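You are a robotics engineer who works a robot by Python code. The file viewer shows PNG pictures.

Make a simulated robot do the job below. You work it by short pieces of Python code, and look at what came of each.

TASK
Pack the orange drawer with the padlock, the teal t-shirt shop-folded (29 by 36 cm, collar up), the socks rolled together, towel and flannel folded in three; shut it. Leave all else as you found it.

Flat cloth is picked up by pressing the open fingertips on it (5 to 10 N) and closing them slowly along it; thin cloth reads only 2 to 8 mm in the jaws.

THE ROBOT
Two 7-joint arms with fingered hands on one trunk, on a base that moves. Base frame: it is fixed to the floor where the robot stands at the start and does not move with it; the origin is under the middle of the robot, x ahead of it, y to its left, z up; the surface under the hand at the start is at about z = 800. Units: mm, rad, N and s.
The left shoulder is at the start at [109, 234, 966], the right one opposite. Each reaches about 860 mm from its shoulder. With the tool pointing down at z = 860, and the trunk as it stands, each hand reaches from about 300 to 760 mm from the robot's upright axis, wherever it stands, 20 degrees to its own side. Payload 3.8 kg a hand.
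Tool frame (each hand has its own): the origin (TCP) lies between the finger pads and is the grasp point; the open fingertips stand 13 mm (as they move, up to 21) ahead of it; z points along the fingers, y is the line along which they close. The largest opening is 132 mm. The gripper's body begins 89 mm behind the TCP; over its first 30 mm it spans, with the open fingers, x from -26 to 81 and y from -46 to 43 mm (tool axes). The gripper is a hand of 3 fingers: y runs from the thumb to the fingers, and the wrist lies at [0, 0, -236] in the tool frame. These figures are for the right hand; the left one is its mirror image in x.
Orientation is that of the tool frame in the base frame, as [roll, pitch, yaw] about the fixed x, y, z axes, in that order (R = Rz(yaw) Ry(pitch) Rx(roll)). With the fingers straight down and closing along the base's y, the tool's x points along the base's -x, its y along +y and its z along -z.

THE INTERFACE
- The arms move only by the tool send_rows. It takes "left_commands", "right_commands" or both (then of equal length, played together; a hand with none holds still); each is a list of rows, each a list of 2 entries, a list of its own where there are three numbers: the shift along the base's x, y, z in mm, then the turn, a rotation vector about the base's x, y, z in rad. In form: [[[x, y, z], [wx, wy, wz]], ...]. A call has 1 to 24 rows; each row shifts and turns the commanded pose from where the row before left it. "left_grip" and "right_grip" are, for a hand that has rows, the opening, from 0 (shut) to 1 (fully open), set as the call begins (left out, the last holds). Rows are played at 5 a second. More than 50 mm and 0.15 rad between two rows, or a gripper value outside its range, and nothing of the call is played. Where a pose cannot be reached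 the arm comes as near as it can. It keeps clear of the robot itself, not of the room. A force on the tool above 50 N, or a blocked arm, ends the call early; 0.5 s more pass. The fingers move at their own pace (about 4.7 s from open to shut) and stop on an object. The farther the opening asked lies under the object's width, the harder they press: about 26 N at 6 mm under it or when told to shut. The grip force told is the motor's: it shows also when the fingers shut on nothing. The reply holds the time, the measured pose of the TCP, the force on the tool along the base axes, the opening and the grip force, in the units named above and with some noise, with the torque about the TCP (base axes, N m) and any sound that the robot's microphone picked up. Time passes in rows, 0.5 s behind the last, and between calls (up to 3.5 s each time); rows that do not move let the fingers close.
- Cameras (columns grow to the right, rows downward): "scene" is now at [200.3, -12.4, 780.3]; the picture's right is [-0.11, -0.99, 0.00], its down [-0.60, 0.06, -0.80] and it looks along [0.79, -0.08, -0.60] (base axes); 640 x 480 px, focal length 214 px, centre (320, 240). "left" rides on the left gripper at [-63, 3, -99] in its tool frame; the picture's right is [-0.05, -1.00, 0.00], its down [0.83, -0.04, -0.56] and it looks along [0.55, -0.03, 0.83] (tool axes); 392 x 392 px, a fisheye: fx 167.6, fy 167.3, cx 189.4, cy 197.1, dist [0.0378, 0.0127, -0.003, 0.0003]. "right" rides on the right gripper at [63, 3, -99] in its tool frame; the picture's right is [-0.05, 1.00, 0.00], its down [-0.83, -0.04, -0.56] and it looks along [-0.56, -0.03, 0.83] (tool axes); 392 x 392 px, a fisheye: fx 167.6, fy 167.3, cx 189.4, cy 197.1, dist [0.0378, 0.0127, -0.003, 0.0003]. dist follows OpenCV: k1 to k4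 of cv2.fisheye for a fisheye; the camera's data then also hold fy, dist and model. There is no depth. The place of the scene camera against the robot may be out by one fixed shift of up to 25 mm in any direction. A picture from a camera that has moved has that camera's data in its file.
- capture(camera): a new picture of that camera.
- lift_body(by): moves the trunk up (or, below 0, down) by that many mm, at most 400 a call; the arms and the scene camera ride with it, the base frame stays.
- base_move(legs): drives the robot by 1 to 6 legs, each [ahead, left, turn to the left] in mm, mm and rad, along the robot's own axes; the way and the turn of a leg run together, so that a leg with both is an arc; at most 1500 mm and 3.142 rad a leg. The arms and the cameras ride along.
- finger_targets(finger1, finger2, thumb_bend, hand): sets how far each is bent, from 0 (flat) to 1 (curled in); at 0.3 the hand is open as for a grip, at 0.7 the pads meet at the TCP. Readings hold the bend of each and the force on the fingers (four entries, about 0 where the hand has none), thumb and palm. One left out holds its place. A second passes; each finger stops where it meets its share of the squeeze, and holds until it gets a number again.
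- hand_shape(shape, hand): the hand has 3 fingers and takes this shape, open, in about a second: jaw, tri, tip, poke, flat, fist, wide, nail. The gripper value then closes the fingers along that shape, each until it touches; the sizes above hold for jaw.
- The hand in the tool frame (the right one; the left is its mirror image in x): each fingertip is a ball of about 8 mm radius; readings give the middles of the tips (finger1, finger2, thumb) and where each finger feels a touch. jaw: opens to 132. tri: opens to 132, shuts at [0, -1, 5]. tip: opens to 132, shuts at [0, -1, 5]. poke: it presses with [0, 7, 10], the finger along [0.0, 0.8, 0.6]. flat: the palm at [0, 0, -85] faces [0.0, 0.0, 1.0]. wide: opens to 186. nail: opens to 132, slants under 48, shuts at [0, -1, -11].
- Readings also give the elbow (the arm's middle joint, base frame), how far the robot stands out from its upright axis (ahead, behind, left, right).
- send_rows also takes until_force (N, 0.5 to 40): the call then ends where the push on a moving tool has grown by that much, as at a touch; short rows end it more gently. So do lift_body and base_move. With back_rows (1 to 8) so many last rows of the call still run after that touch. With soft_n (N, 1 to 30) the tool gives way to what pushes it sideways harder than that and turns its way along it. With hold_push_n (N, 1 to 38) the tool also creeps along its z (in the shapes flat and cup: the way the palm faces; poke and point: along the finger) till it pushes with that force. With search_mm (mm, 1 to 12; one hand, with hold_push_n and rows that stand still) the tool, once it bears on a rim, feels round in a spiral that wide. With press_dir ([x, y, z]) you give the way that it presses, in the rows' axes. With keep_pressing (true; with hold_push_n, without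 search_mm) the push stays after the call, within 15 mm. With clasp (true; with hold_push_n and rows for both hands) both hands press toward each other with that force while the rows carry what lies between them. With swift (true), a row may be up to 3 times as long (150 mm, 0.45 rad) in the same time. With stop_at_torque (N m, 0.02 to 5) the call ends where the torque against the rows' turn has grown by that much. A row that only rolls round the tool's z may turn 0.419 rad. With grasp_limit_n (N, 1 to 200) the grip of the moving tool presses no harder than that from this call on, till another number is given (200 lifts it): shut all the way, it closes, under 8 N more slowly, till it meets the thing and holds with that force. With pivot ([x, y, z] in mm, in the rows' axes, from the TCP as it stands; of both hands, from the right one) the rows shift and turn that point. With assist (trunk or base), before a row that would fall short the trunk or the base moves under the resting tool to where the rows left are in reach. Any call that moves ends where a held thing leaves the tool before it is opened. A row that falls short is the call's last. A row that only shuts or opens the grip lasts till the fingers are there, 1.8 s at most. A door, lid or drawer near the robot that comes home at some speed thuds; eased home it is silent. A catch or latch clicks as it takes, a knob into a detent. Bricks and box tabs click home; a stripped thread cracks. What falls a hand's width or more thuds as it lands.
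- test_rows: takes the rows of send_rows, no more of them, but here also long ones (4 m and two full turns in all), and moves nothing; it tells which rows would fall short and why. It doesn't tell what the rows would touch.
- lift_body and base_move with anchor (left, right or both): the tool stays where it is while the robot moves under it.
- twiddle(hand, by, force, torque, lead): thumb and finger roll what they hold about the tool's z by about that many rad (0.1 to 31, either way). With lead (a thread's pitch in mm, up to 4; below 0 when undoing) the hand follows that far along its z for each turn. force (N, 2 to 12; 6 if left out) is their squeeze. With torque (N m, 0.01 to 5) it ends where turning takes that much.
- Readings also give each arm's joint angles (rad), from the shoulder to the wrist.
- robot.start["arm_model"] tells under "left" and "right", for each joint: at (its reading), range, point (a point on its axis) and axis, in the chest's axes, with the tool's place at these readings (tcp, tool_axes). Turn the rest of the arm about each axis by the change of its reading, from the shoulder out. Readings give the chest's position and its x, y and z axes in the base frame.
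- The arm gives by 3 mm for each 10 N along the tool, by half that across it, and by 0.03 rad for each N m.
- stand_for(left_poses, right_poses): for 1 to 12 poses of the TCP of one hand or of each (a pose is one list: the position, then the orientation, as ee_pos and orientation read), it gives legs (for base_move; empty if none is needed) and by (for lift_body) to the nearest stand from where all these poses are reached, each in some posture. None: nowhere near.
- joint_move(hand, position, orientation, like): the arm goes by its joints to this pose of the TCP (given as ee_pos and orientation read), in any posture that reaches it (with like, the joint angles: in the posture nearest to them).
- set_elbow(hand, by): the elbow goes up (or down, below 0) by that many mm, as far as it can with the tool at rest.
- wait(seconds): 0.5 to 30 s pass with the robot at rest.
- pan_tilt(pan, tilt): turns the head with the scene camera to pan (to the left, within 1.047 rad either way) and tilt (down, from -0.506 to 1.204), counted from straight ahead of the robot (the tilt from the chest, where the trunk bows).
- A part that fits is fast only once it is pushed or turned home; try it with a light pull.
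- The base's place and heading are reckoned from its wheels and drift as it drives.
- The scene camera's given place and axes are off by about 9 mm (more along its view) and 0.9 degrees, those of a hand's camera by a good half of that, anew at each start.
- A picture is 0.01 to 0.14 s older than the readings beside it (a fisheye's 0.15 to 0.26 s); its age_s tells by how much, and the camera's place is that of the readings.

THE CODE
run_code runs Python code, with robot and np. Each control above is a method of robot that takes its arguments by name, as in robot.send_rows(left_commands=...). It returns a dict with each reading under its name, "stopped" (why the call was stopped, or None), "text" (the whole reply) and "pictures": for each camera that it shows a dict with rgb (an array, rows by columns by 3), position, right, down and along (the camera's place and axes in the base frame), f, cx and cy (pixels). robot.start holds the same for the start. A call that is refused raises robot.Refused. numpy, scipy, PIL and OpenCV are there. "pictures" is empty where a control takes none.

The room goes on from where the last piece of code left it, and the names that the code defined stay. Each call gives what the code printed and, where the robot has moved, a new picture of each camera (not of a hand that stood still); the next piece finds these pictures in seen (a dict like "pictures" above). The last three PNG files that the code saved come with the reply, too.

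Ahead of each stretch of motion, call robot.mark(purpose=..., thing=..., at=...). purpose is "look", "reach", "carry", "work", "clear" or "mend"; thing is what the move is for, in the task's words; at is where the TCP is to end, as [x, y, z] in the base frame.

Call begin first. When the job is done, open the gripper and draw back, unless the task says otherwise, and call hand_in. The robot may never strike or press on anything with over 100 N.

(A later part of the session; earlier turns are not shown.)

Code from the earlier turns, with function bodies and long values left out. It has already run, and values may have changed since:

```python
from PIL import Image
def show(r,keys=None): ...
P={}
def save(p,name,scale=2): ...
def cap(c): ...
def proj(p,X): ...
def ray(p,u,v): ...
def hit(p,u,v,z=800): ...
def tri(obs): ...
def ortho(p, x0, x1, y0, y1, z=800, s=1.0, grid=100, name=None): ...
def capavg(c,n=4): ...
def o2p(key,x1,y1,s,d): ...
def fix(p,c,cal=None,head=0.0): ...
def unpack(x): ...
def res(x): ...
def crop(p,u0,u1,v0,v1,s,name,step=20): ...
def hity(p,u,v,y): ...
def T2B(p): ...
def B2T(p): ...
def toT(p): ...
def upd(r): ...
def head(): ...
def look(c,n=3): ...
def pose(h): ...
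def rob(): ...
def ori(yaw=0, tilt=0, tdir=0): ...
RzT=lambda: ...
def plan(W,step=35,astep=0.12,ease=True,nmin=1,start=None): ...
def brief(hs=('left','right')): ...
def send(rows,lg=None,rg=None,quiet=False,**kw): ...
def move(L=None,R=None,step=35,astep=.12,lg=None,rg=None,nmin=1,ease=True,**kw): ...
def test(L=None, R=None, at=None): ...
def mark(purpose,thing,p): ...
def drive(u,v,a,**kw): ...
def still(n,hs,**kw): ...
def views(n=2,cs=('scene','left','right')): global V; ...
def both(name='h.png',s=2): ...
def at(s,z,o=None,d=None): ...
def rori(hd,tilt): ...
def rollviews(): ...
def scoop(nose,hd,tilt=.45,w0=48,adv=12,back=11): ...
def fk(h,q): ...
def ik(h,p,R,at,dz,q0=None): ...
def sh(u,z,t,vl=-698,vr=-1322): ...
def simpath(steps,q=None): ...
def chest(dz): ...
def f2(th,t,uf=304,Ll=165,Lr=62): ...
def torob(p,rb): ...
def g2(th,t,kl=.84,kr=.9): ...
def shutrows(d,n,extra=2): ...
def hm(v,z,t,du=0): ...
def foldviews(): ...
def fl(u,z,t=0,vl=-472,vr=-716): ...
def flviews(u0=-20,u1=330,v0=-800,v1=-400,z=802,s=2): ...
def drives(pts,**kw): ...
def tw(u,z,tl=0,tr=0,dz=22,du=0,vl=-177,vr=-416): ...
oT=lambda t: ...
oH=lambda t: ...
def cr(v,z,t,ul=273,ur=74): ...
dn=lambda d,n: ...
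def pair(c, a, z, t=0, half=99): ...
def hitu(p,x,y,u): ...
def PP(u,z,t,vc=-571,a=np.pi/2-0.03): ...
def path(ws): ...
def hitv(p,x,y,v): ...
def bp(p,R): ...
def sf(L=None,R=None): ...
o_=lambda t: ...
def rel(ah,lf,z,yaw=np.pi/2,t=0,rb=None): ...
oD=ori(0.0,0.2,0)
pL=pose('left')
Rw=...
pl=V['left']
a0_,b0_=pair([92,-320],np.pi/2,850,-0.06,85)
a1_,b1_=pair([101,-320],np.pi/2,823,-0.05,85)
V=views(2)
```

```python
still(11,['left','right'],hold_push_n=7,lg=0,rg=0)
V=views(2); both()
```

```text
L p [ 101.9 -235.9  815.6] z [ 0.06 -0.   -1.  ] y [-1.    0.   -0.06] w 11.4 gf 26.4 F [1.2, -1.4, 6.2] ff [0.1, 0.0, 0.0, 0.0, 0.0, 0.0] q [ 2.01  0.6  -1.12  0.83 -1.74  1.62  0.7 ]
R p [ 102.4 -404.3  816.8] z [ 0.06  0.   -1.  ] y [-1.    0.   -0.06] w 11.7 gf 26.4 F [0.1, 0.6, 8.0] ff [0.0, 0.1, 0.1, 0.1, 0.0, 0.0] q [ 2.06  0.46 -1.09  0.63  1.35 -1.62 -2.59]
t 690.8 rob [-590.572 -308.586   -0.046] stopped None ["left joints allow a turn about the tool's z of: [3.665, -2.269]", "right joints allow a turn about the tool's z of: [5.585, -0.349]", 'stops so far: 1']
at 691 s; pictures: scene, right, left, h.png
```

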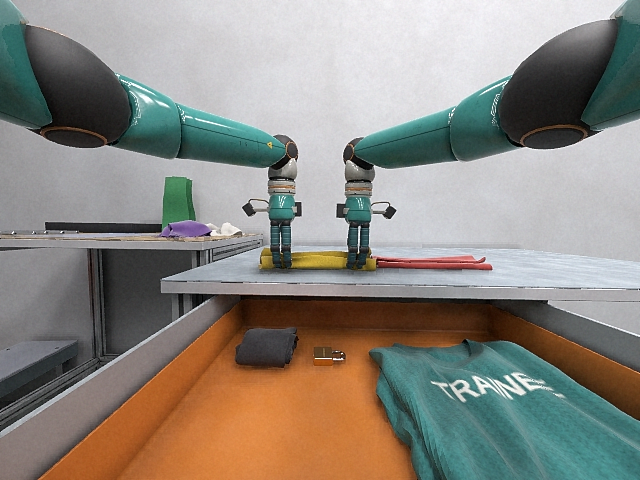

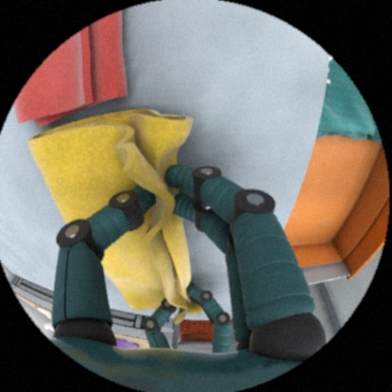

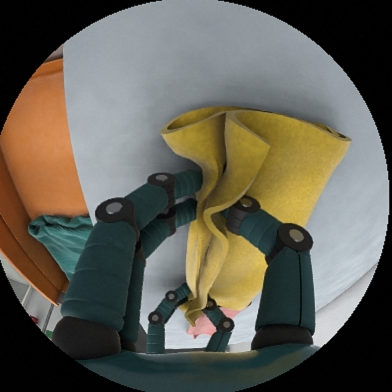

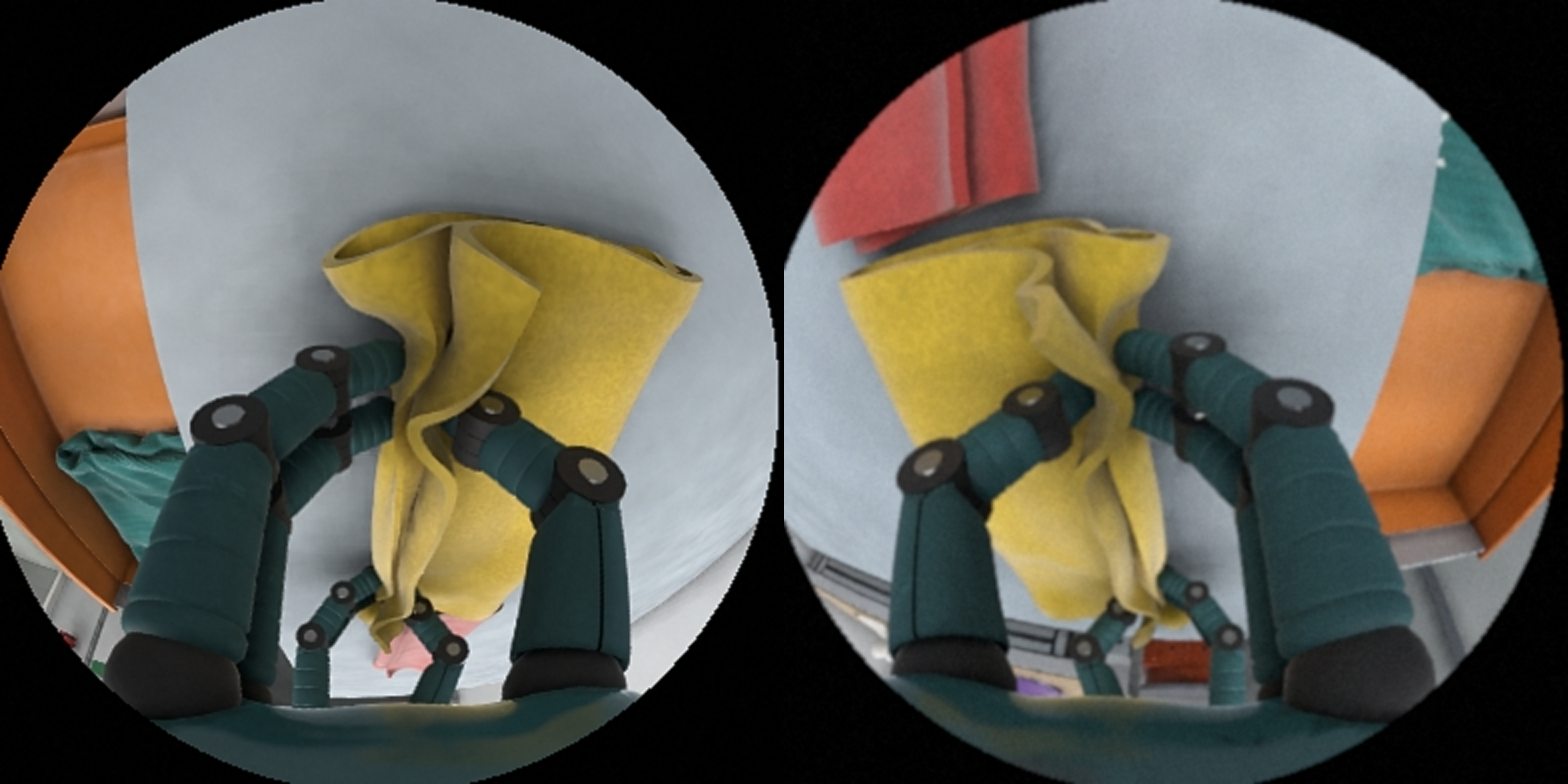

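```python
def TP(u,vc,z,fw,lf=0.0,half=85,a=-0.03):
    t=np.hypot(fw,lf); d=np.arctan2(lf,fw)+a
    R_=ori(np.pi/2+a,t,d); e=np.array([-np.sin(a),np.cos(a),0])*half; c=np.array([u,vc,z],float)
    return (c+e,R_),(c-e,R_)
def tpath(ws):
    o=[TP(*w) for w in ws]; return [x[0] for x in o],[x[1] for x in o]
l,r_=tpath([(103,-319,850,0.12,0,85,0),(80,-305,915,0.25,0.03,85,-0.01),(10,-285,940,0.3,0.08),(-52,-272,895,0.35,0.14),(-58,-270,815,0.38,0.18)])
test(l,r_)
mark('carry','towel',[-150,-268,678])
move(L=l,R=r_,step=22,astep=0.06)
V=views(2); both()
Image.fromarray(V['scene']['rgb']).resize((1280,960),Image.LANCZOS).save('sc.png')
oa=ortho(V['left'],-340,80,-480,-60,648,2,50); ob=ortho(V['right'],-340,80,-480,-60,650,2,50); Image.fromarray(np.hstack([oa,ob])).save('o.png')
```

```text
every row is in reach
L p [ -56.  -186.7  811.7] z [ 0.37  0.16 -0.92] y [-0.93  0.07 -0.36] w 11.2 gf 26.4 F [-0.7, -5.8, 0.7] ff [0.1, 0.0, 0.0, 0.1, 0.1, 0.0] q [ 1.91  1.04 -1.24  2.06 -1.95  1.7   1.45]
R p [ -61.6 -354.4  811. ] z [ 0.36  0.16 -0.92] y [-0.93  0.06 -0.36] w 9.6 gf 25.8 F [0.4, 5.8, -0.5] ff [0.0, 0.0, 0.0, 0.0, 0.0, 0.0] q [ 1.76  0.85 -1.02  1.99  1.13 -1.54 -1.7 ]
t 694.8 rob [-590.572 -308.586   -0.046] stopped None ["left joints allow a turn about the tool's z of: [4.538, -1.571]", "right joints allow a turn about the tool's z of: [5.061, -1.396]", 'stops so far: 1']
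at 696 s; pictures: scene, right, left, h.png, sc.png, o.png
```

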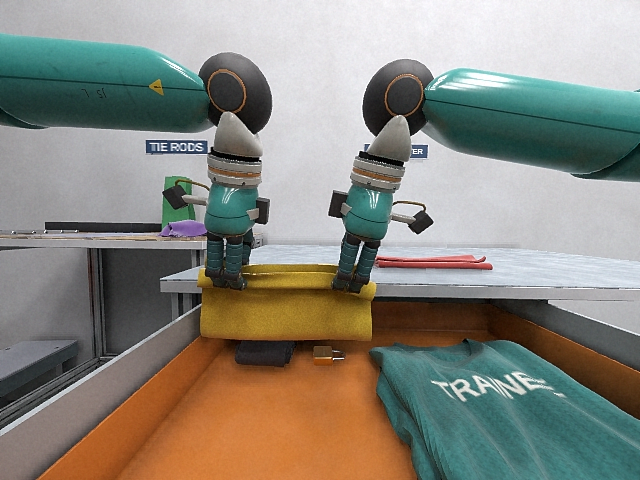

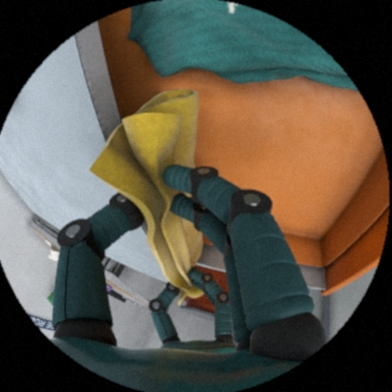

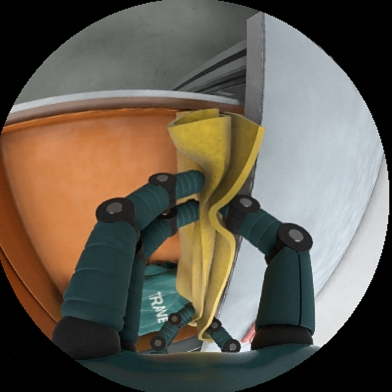

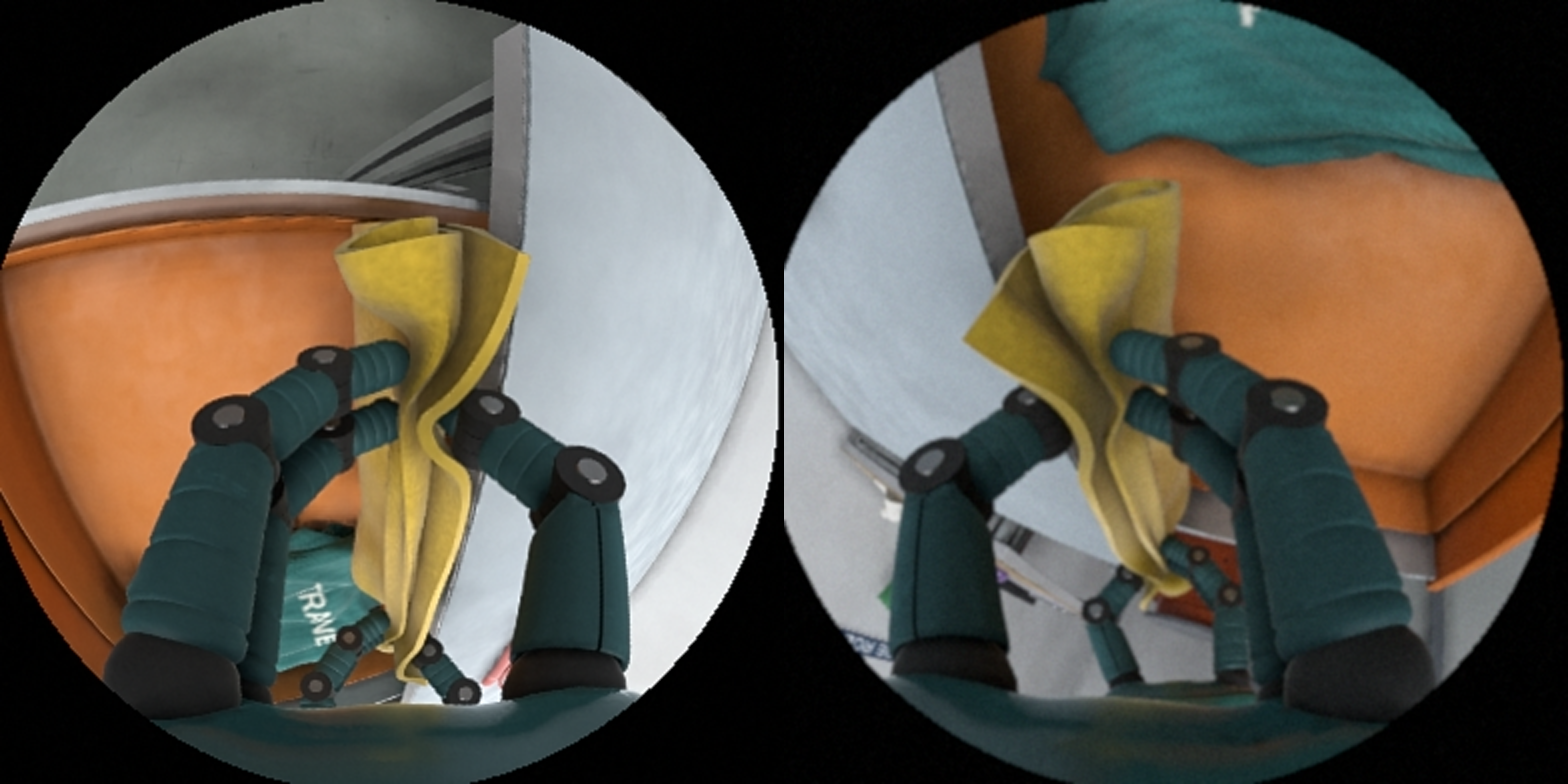

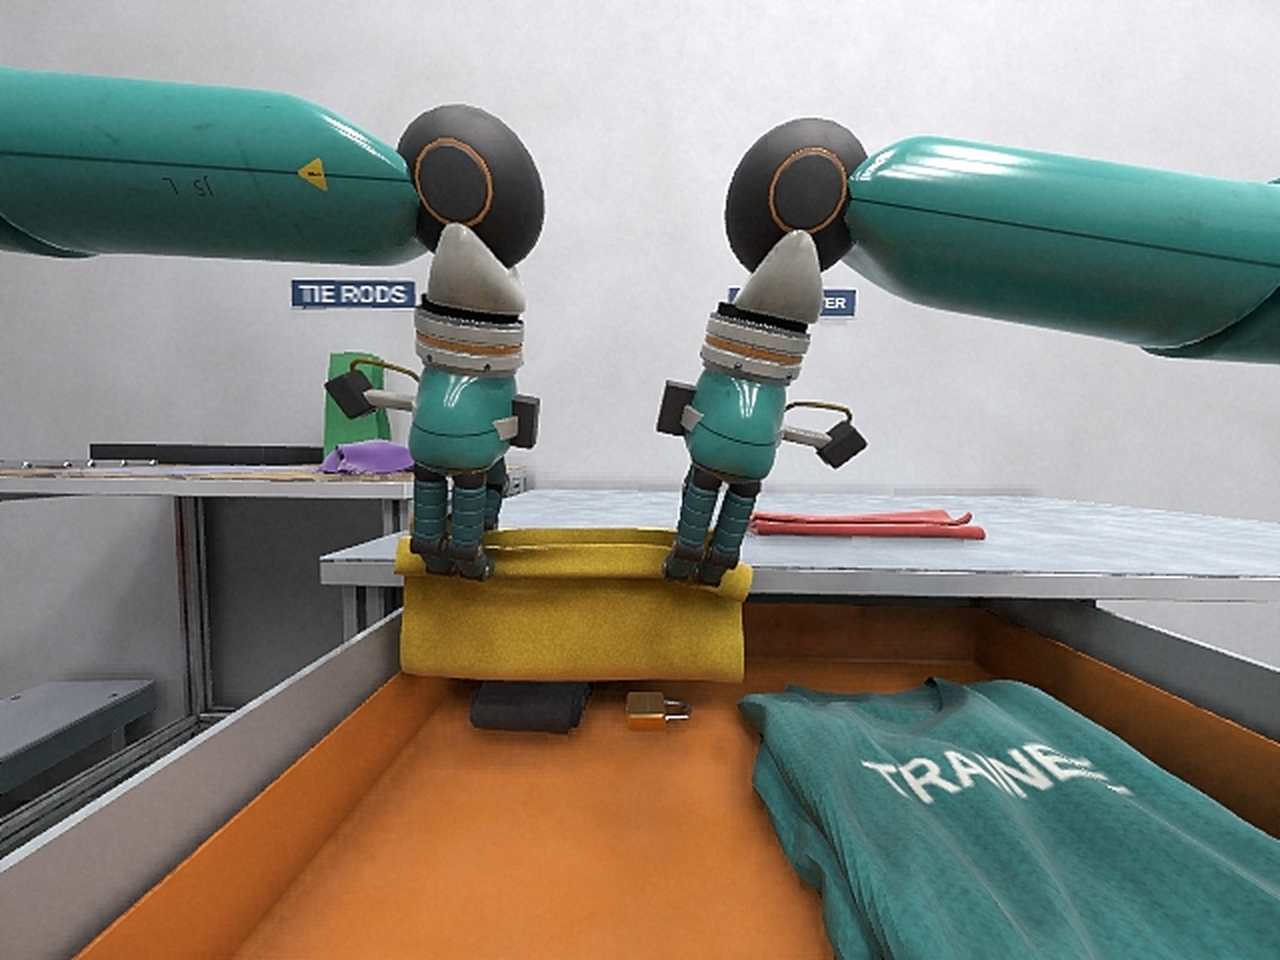

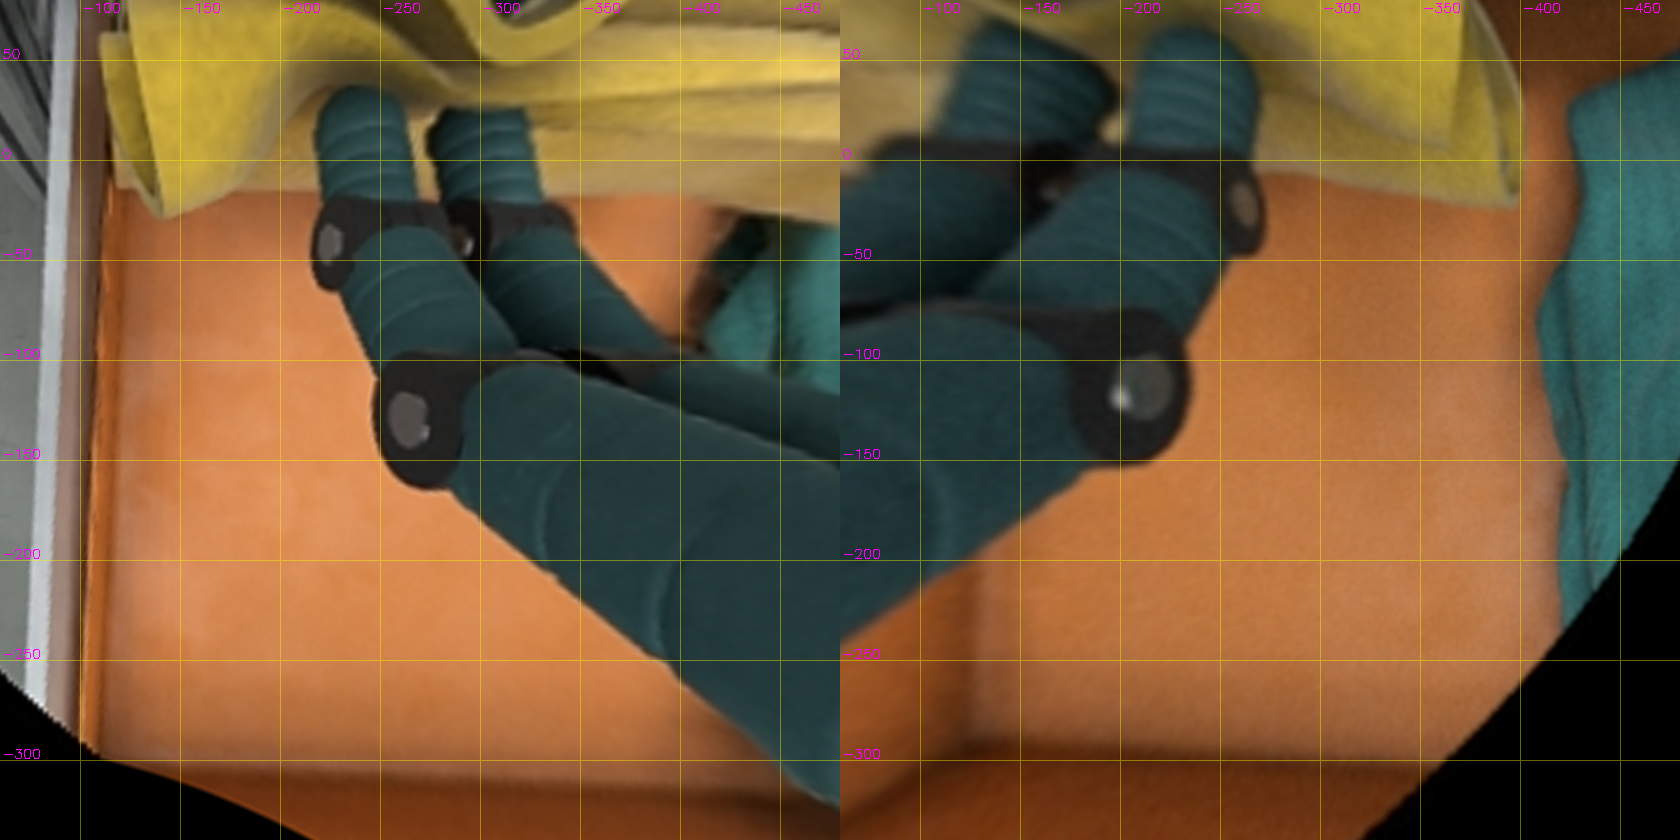

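```python
pl=V['left']; pr=V['right']; sc=V['scene']
print('R bottom',tri([(pr,(1172-784)/2,183/2),(sc,743/2,678/2)]))
print('L bottom',tri([(pl,355/2,226/2),(sc,402/2,668/2)]))
print('socks near',np.round(hit(sc,480/2,727/2,652)),np.round(hit(sc,570/2,733/2,652)),'padlock',np.round(hit(sc,645/2,731/2,648)))
print('floorL',[np.round(hit(sc,x/2,y/2,648)) for x,y in [(440,700),(330,840),(235,955)]])
print('edge',[np.round(hit(pl,x/2,y/2,798)) for x,y in [(529,40),(522,240),(470,520)]])
print('rail',[np.round(hit(pl,x/2,y/2,768)) for x,y in [(40,222),(250,196),(470,209)]])
```

```text
R bottom (array([ -41.191, -404.286,  715.921]), [1.9999603438801756, 1.9999603438801599])
L bottom (array([ -35.237, -125.477,  723.554]), [0.26068091904603796, 0.26068091904604124])
socks near [  -3. -176.  652.] [ -13. -258.  652.] padlock [  -5. -324.  648.]
floorL [array([  46., -119.,  648.]), array([-111., -116.,  648.]), array([-174., -113.,  648.])]
edge [array([ 25., -32., 798.]), array([  19., -133.,  798.]), array([   8., -293.,  798.])]
rail [array([-183., -110.,  768.]), array([ -93., -115.,  768.]), array([  11., -118.,  768.])]
at 696 s; pictures: none, as the robot has not moved
```

```python
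l,r_=tpath([(-57,-272,775,0.40,0.18,83),(-62,-272,752,0.40,0.18,83),(-85,-271,722,0.38,0.18,83),(-118,-270,692,0.34,0.18,83),(-139,-269,673,0.3,0.18,83)])
l3,r3=tpath([(-170,-268,676,0.25,0.18,83),(-190,-268,720,0.15,0.15,83)])
test(l+l3,r_+r3)
move(L=l,R=r_,step=16,astep=0.06)
V=views(2); both()
Image.fromarray(V['scene']['rgb']).resize((1280,960),Image.LANCZOS).save('sc.png')
```

```text
every row is in reach
L p [-135.7 -185.9  672.2] z [ 0.3   0.17 -0.94] y [-0.95  0.05 -0.3 ] w 10.9 gf 26.1 F [-0.6, -3.8, 1.1] ff [0.0, 0.1, 0.0, 0.0, 0.0, 0.0] q [ 1.67  0.95 -1.42  2.18 -2.21  1.62  1.68]
R p [-141.1 -352.   672.8] z [ 0.31  0.17 -0.94] y [-0.95  0.05 -0.3 ] w 9.1 gf 25.7 F [0.7, 3.4, -0.3] ff [0.1, 0.0, 0.1, 0.0, 0.0, 0.1] q [ 1.5   0.82 -1.21  2.13  0.83 -1.42 -1.54]
t 698.6 rob [-590.572 -308.586   -0.046] stopped None ["left joints allow a turn about the tool's z of: [5.236, -1.745]", "right joints allow a turn about the tool's z of: [4.887, -2.618]", 'stops so far: 1']
at 699 s; pictures: scene, right, left, h.png, sc.png
```

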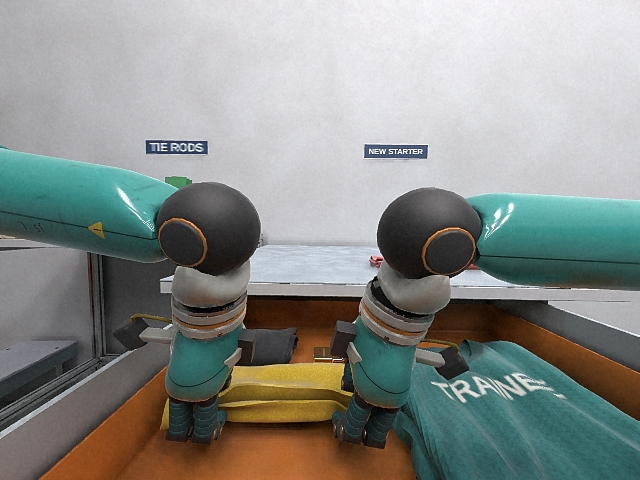

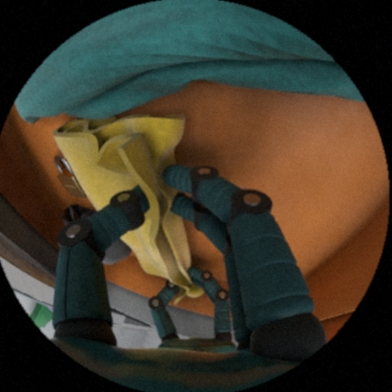

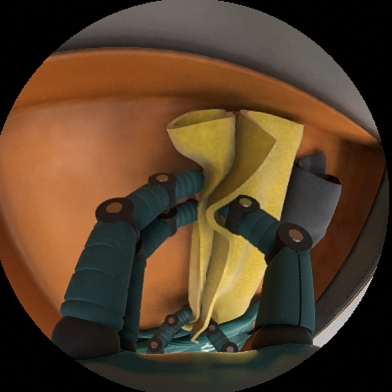

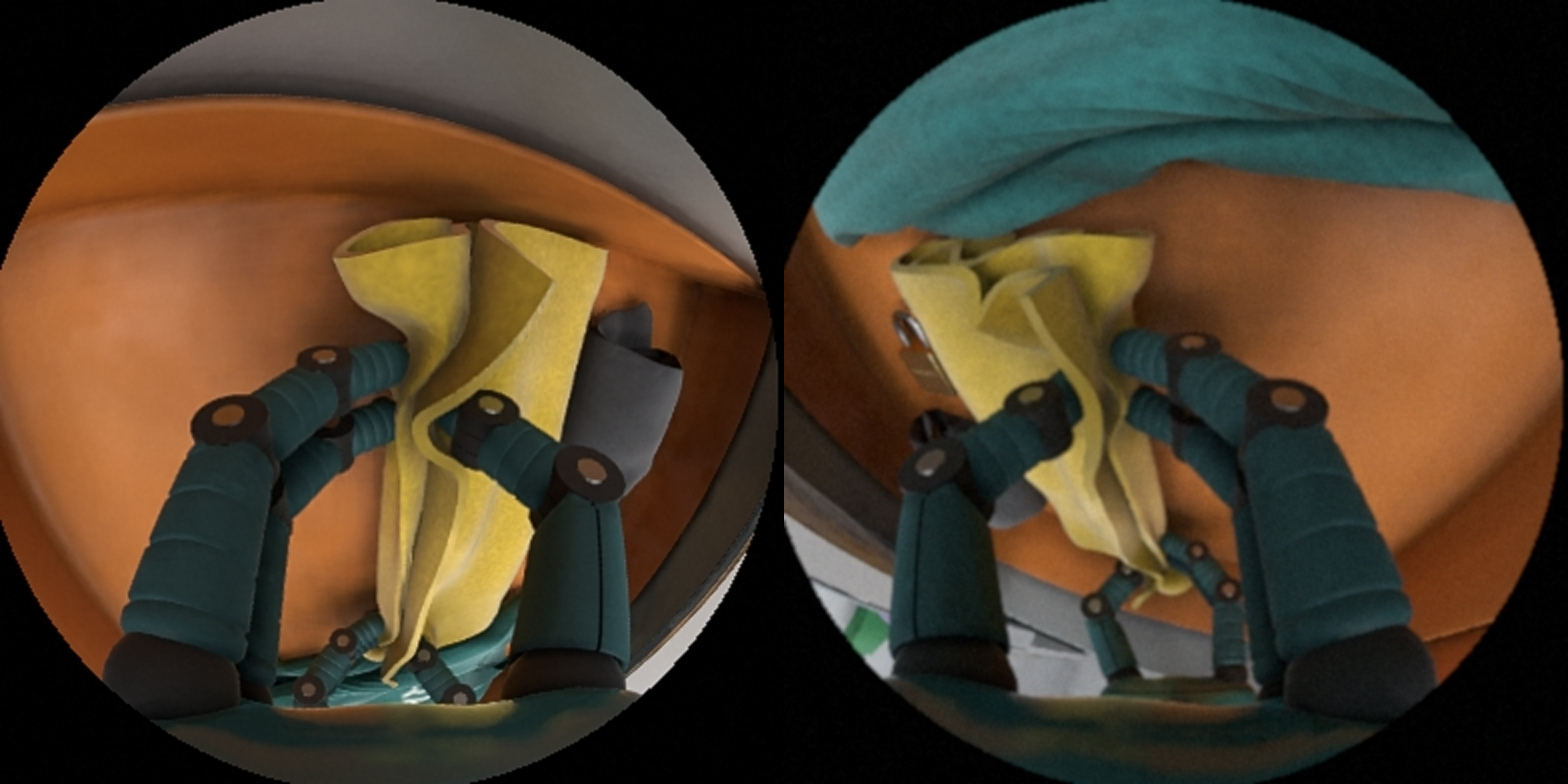

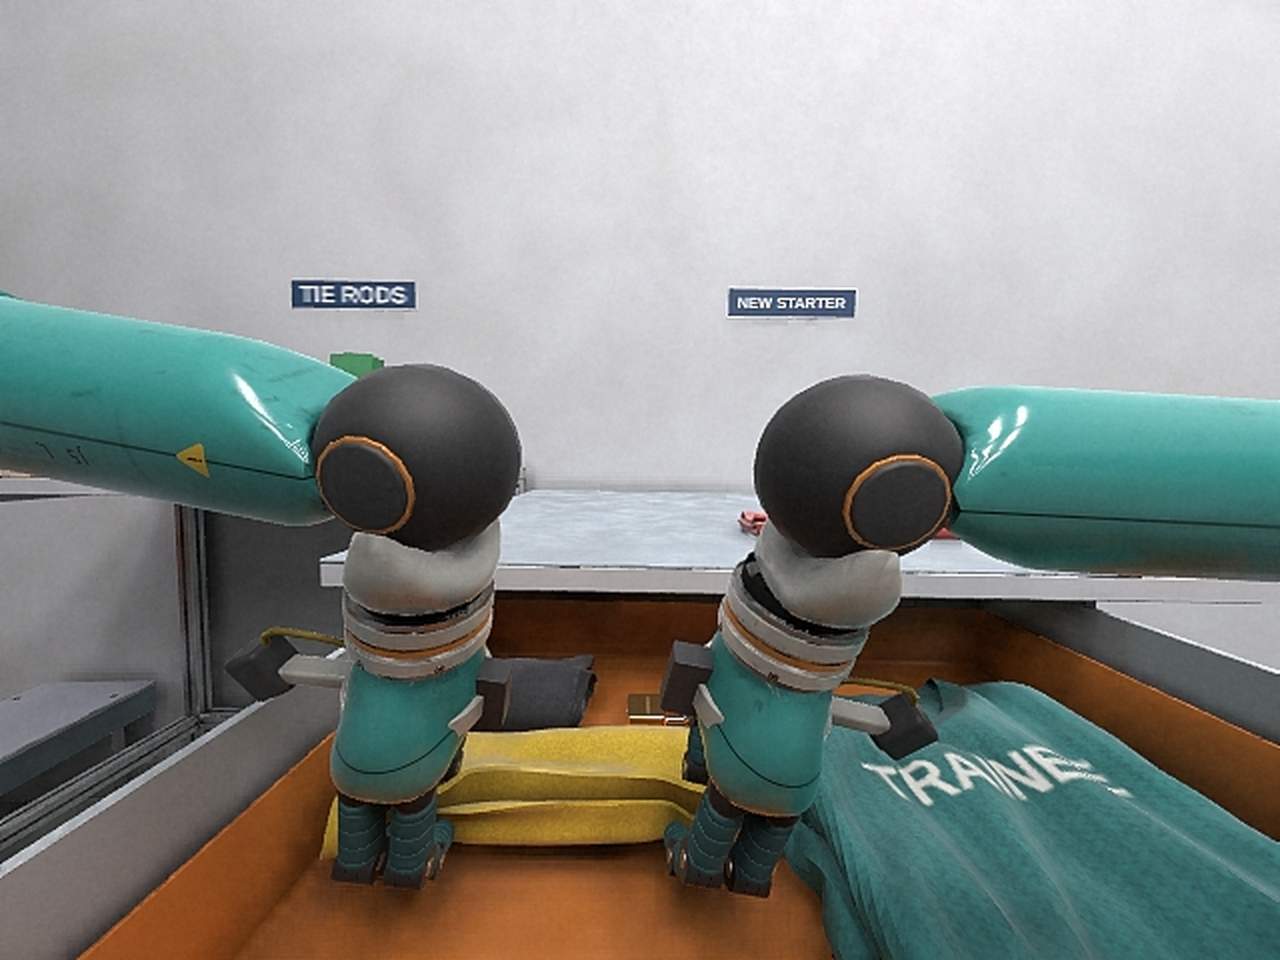

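```python
mark('clear','towel',[-190,-268,730])
l,r_=tpath([(-160,-269,675,0.27,0.18,83)])
move(L=l,R=r_,step=3.5,lg=0.25,rg=0.25,ease=False,quiet=True)
l,r_=tpath([(-186,-268,684,0.2,0.17,83),(-198,-268,705,0.15,0.15,83),(-190,-270,760,0.1,0.1,84)])
move(L=l,R=r_,step=12)
V=views(2); both()
Image.fromarray(V['scene']['rgb']).resize((1280,960),Image.LANCZOS).save('sc.png')
oa=ortho(V['left'],-340,80,-480,-60,658,2,50); ob=ortho(V['right'],-340,80,-480,-60,658,2,50); Image.fromarray(np.hstack([oa,ob])).save('o.png')
```

```text
L p [-187.3 -185.9  759.6] z [ 0.1   0.09 -0.99] y [-0.99  0.04 -0.1 ] w 34.3 gf 0.0 F [0.4, -0.1, 0.8] ff [0.1, 0.0, 0.1, 0.0, 0.1, 0.1] q [ 1.77  1.07 -1.22  2.32 -1.77  1.66  1.65]
R p [-192.6 -353.4  759.4] z [ 0.1   0.09 -0.99] y [-0.99  0.03 -0.1 ] w 34.3 gf 0.0 F [-0.4, 0.0, -0.7] ff [0.0, 0.0, 0.0, 0.0, 0.0, 0.1] q [ 1.68  0.79 -1.07  2.19  1.28 -1.68 -1.46]
t 703.5 rob [-590.572 -308.586   -0.046] stopped None ["left joints allow a turn about the tool's z of: [4.712, -1.396]", "right joints allow a turn about the tool's z of: [4.538, -1.571]", 'stops so far: 1']
at 704 s; pictures: scene, right, left, h.png, sc.png, o.png
```

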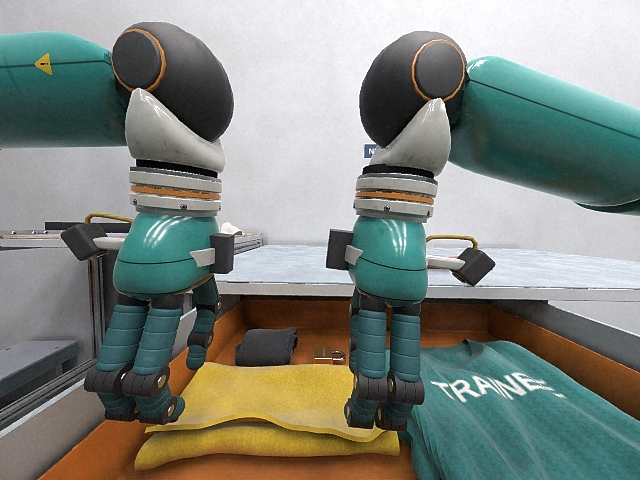

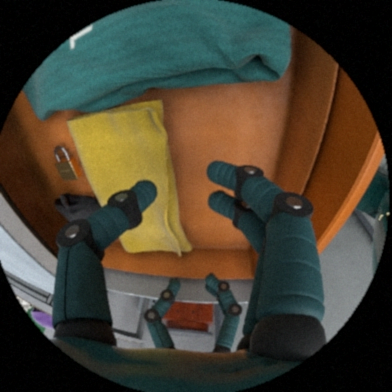

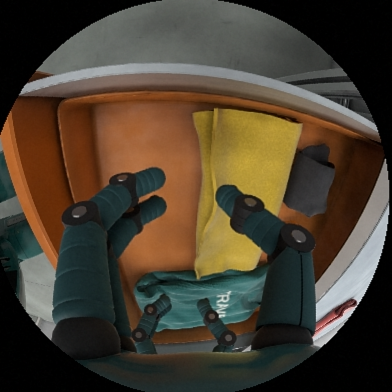

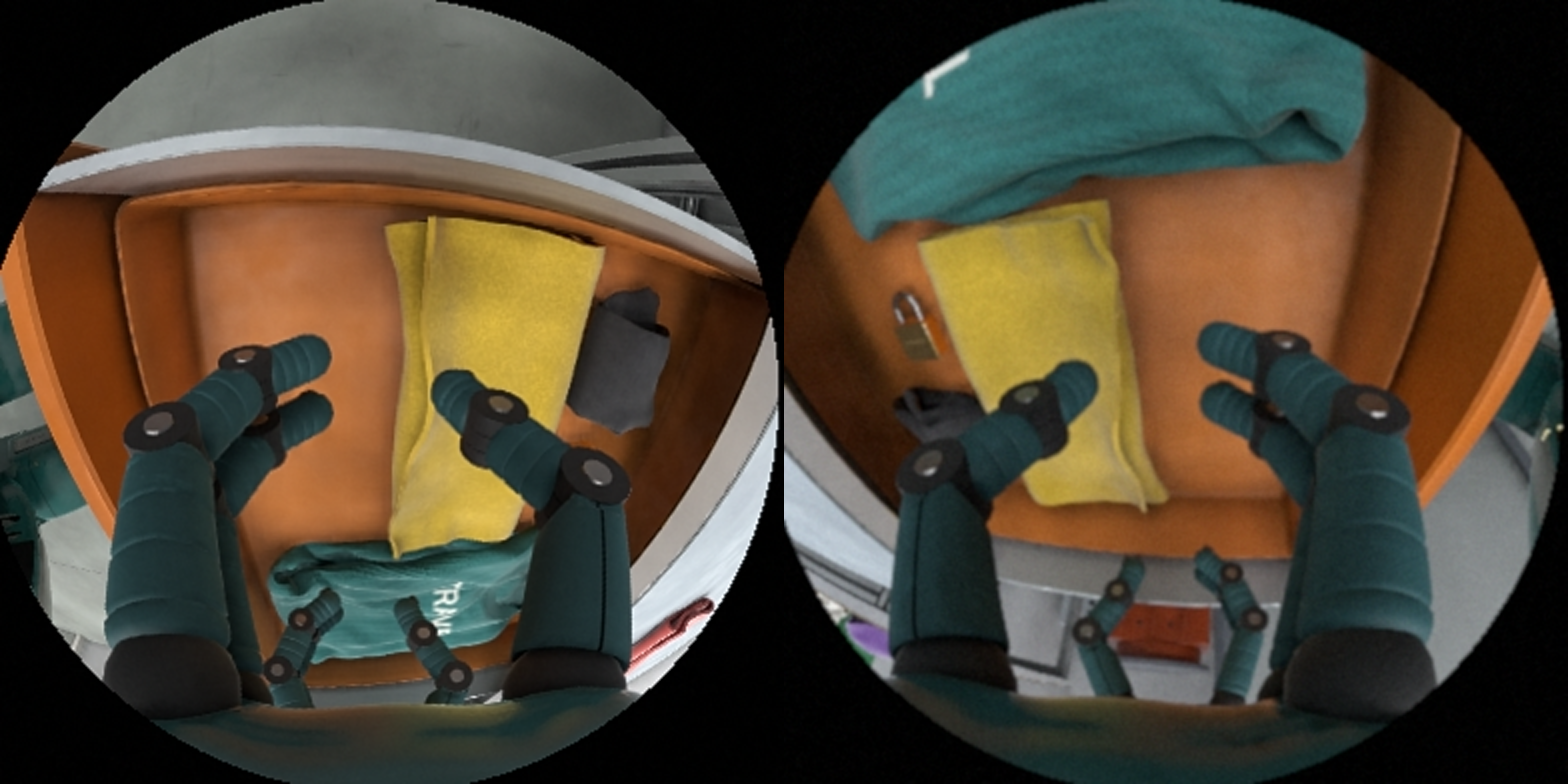

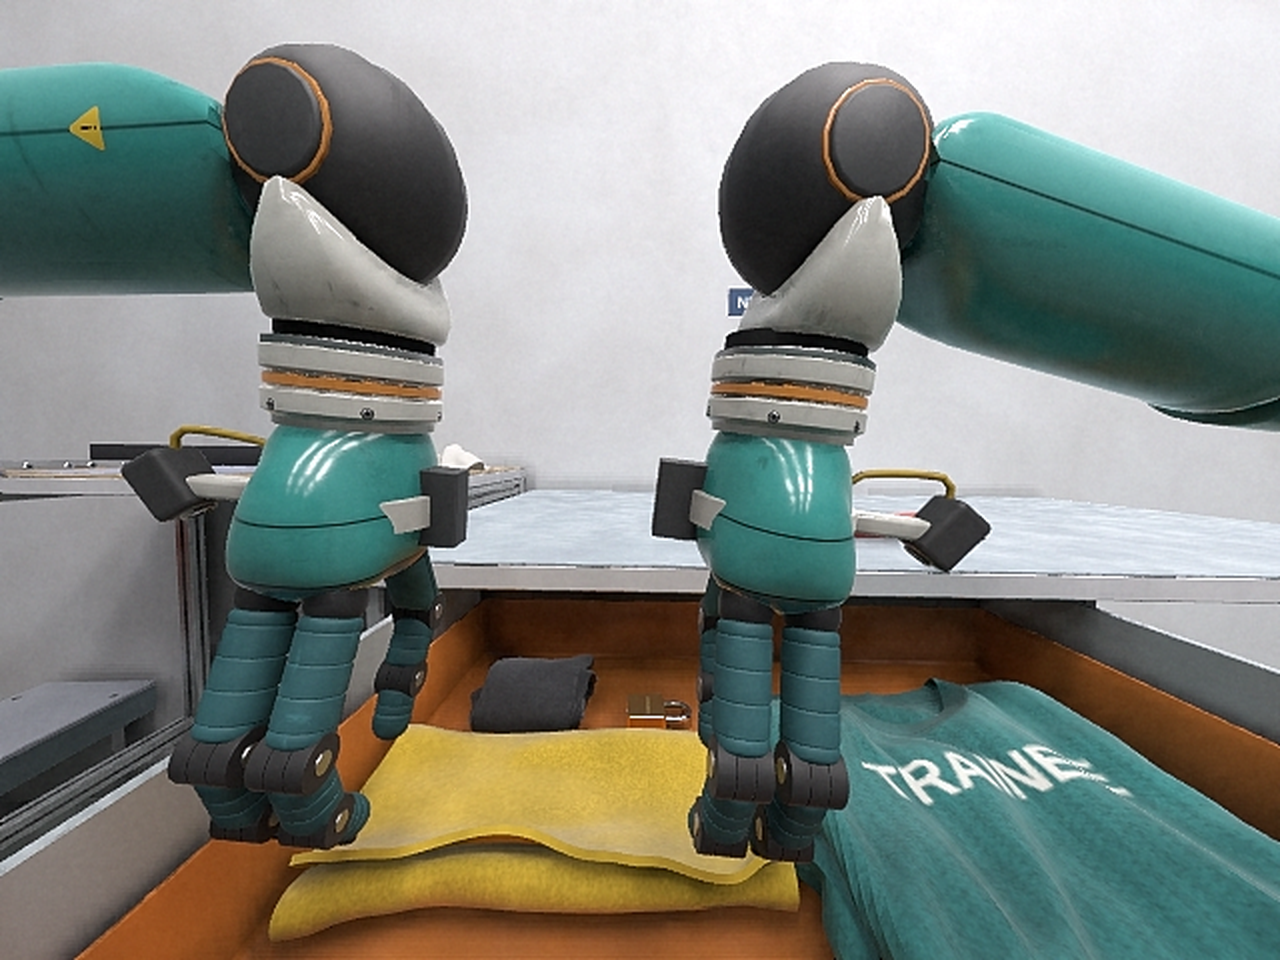

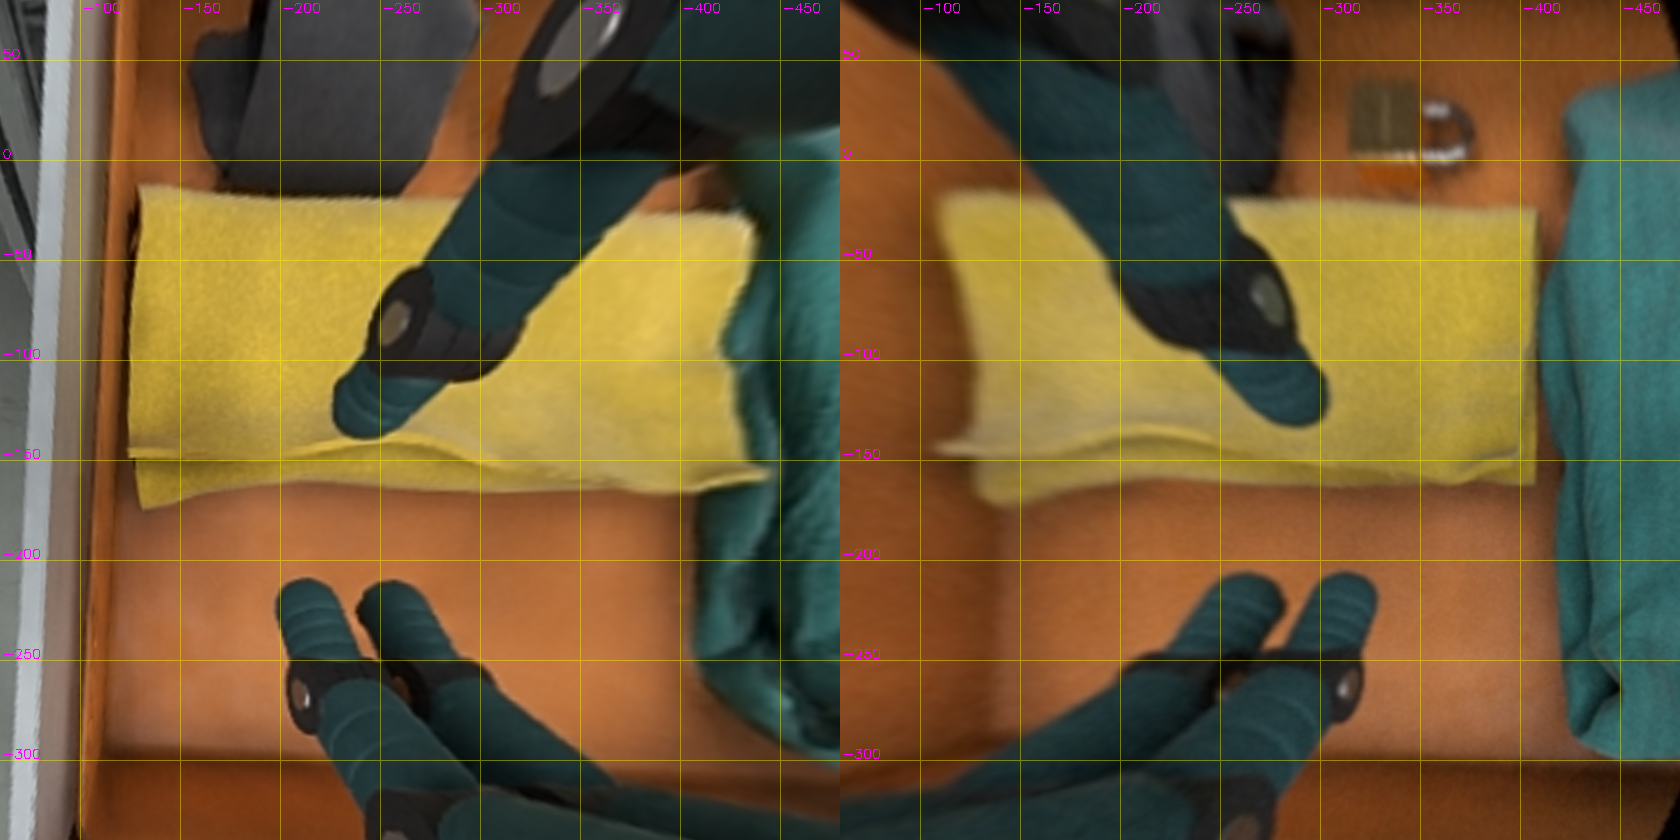

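```python
P['towel_in']=V
mark('reach','flannel',[150,-613,815])
Lw=[rel(450,105,840,t=0.1),rel(560,90,880,t=0.1),rel(655,85,880,t=0.1)]
Rw=[rel(450,-65,840,t=0.1),rel(560,-80,880,t=0.1),rel(655,-85,880,t=0.1)]
test(Lw,Rw)
move(L=Lw,R=Rw,step=35,lg=0.39,rg=0.39,quiet=True)
drive(-562,-590,-0.04)
V=views(2)
both()
oa=ortho(V['left'],20,300,-800,-420,808,2.2,50); ob=ortho(V['right'],20,300,-800,-420,808,2.2,50); Image.fromarray(np.hstack([oa,ob])).save('o.png')
crop(V['scene'],220,420,180,300,6,'c.png')
```

```text
every row is in reach
L p [  97.2 -534.   879.3] z [ 0.09 -0.   -1.  ] y [-1.    0.03 -0.09] w 51.5 gf 0.1 F [0.5, -0.1, 0.8] ff [0.0, 0.0, 0.0, 0.0, 0.1, 0.0] q [ 2.1   0.71 -1.15  1.09 -1.66  1.7   0.84]
R p [  90.9 -704.   879.7] z [ 0.1  -0.01 -0.99] y [-0.99  0.03 -0.1 ] w 51.5 gf 0.1 F [-0.8, -0.3, -0.4] ff [0.0, 0.0, 0.0, 0.0, 0.0, 0.1] q [ 2.07  0.72 -1.11  1.12  1.45 -1.71 -2.3 ]
t 709.2 rob [-557.408 -594.975   -0.034] stopped None ['stops so far: 1']
at 709 s; pictures: scene, right, left, h.png, o.png, c.png
```

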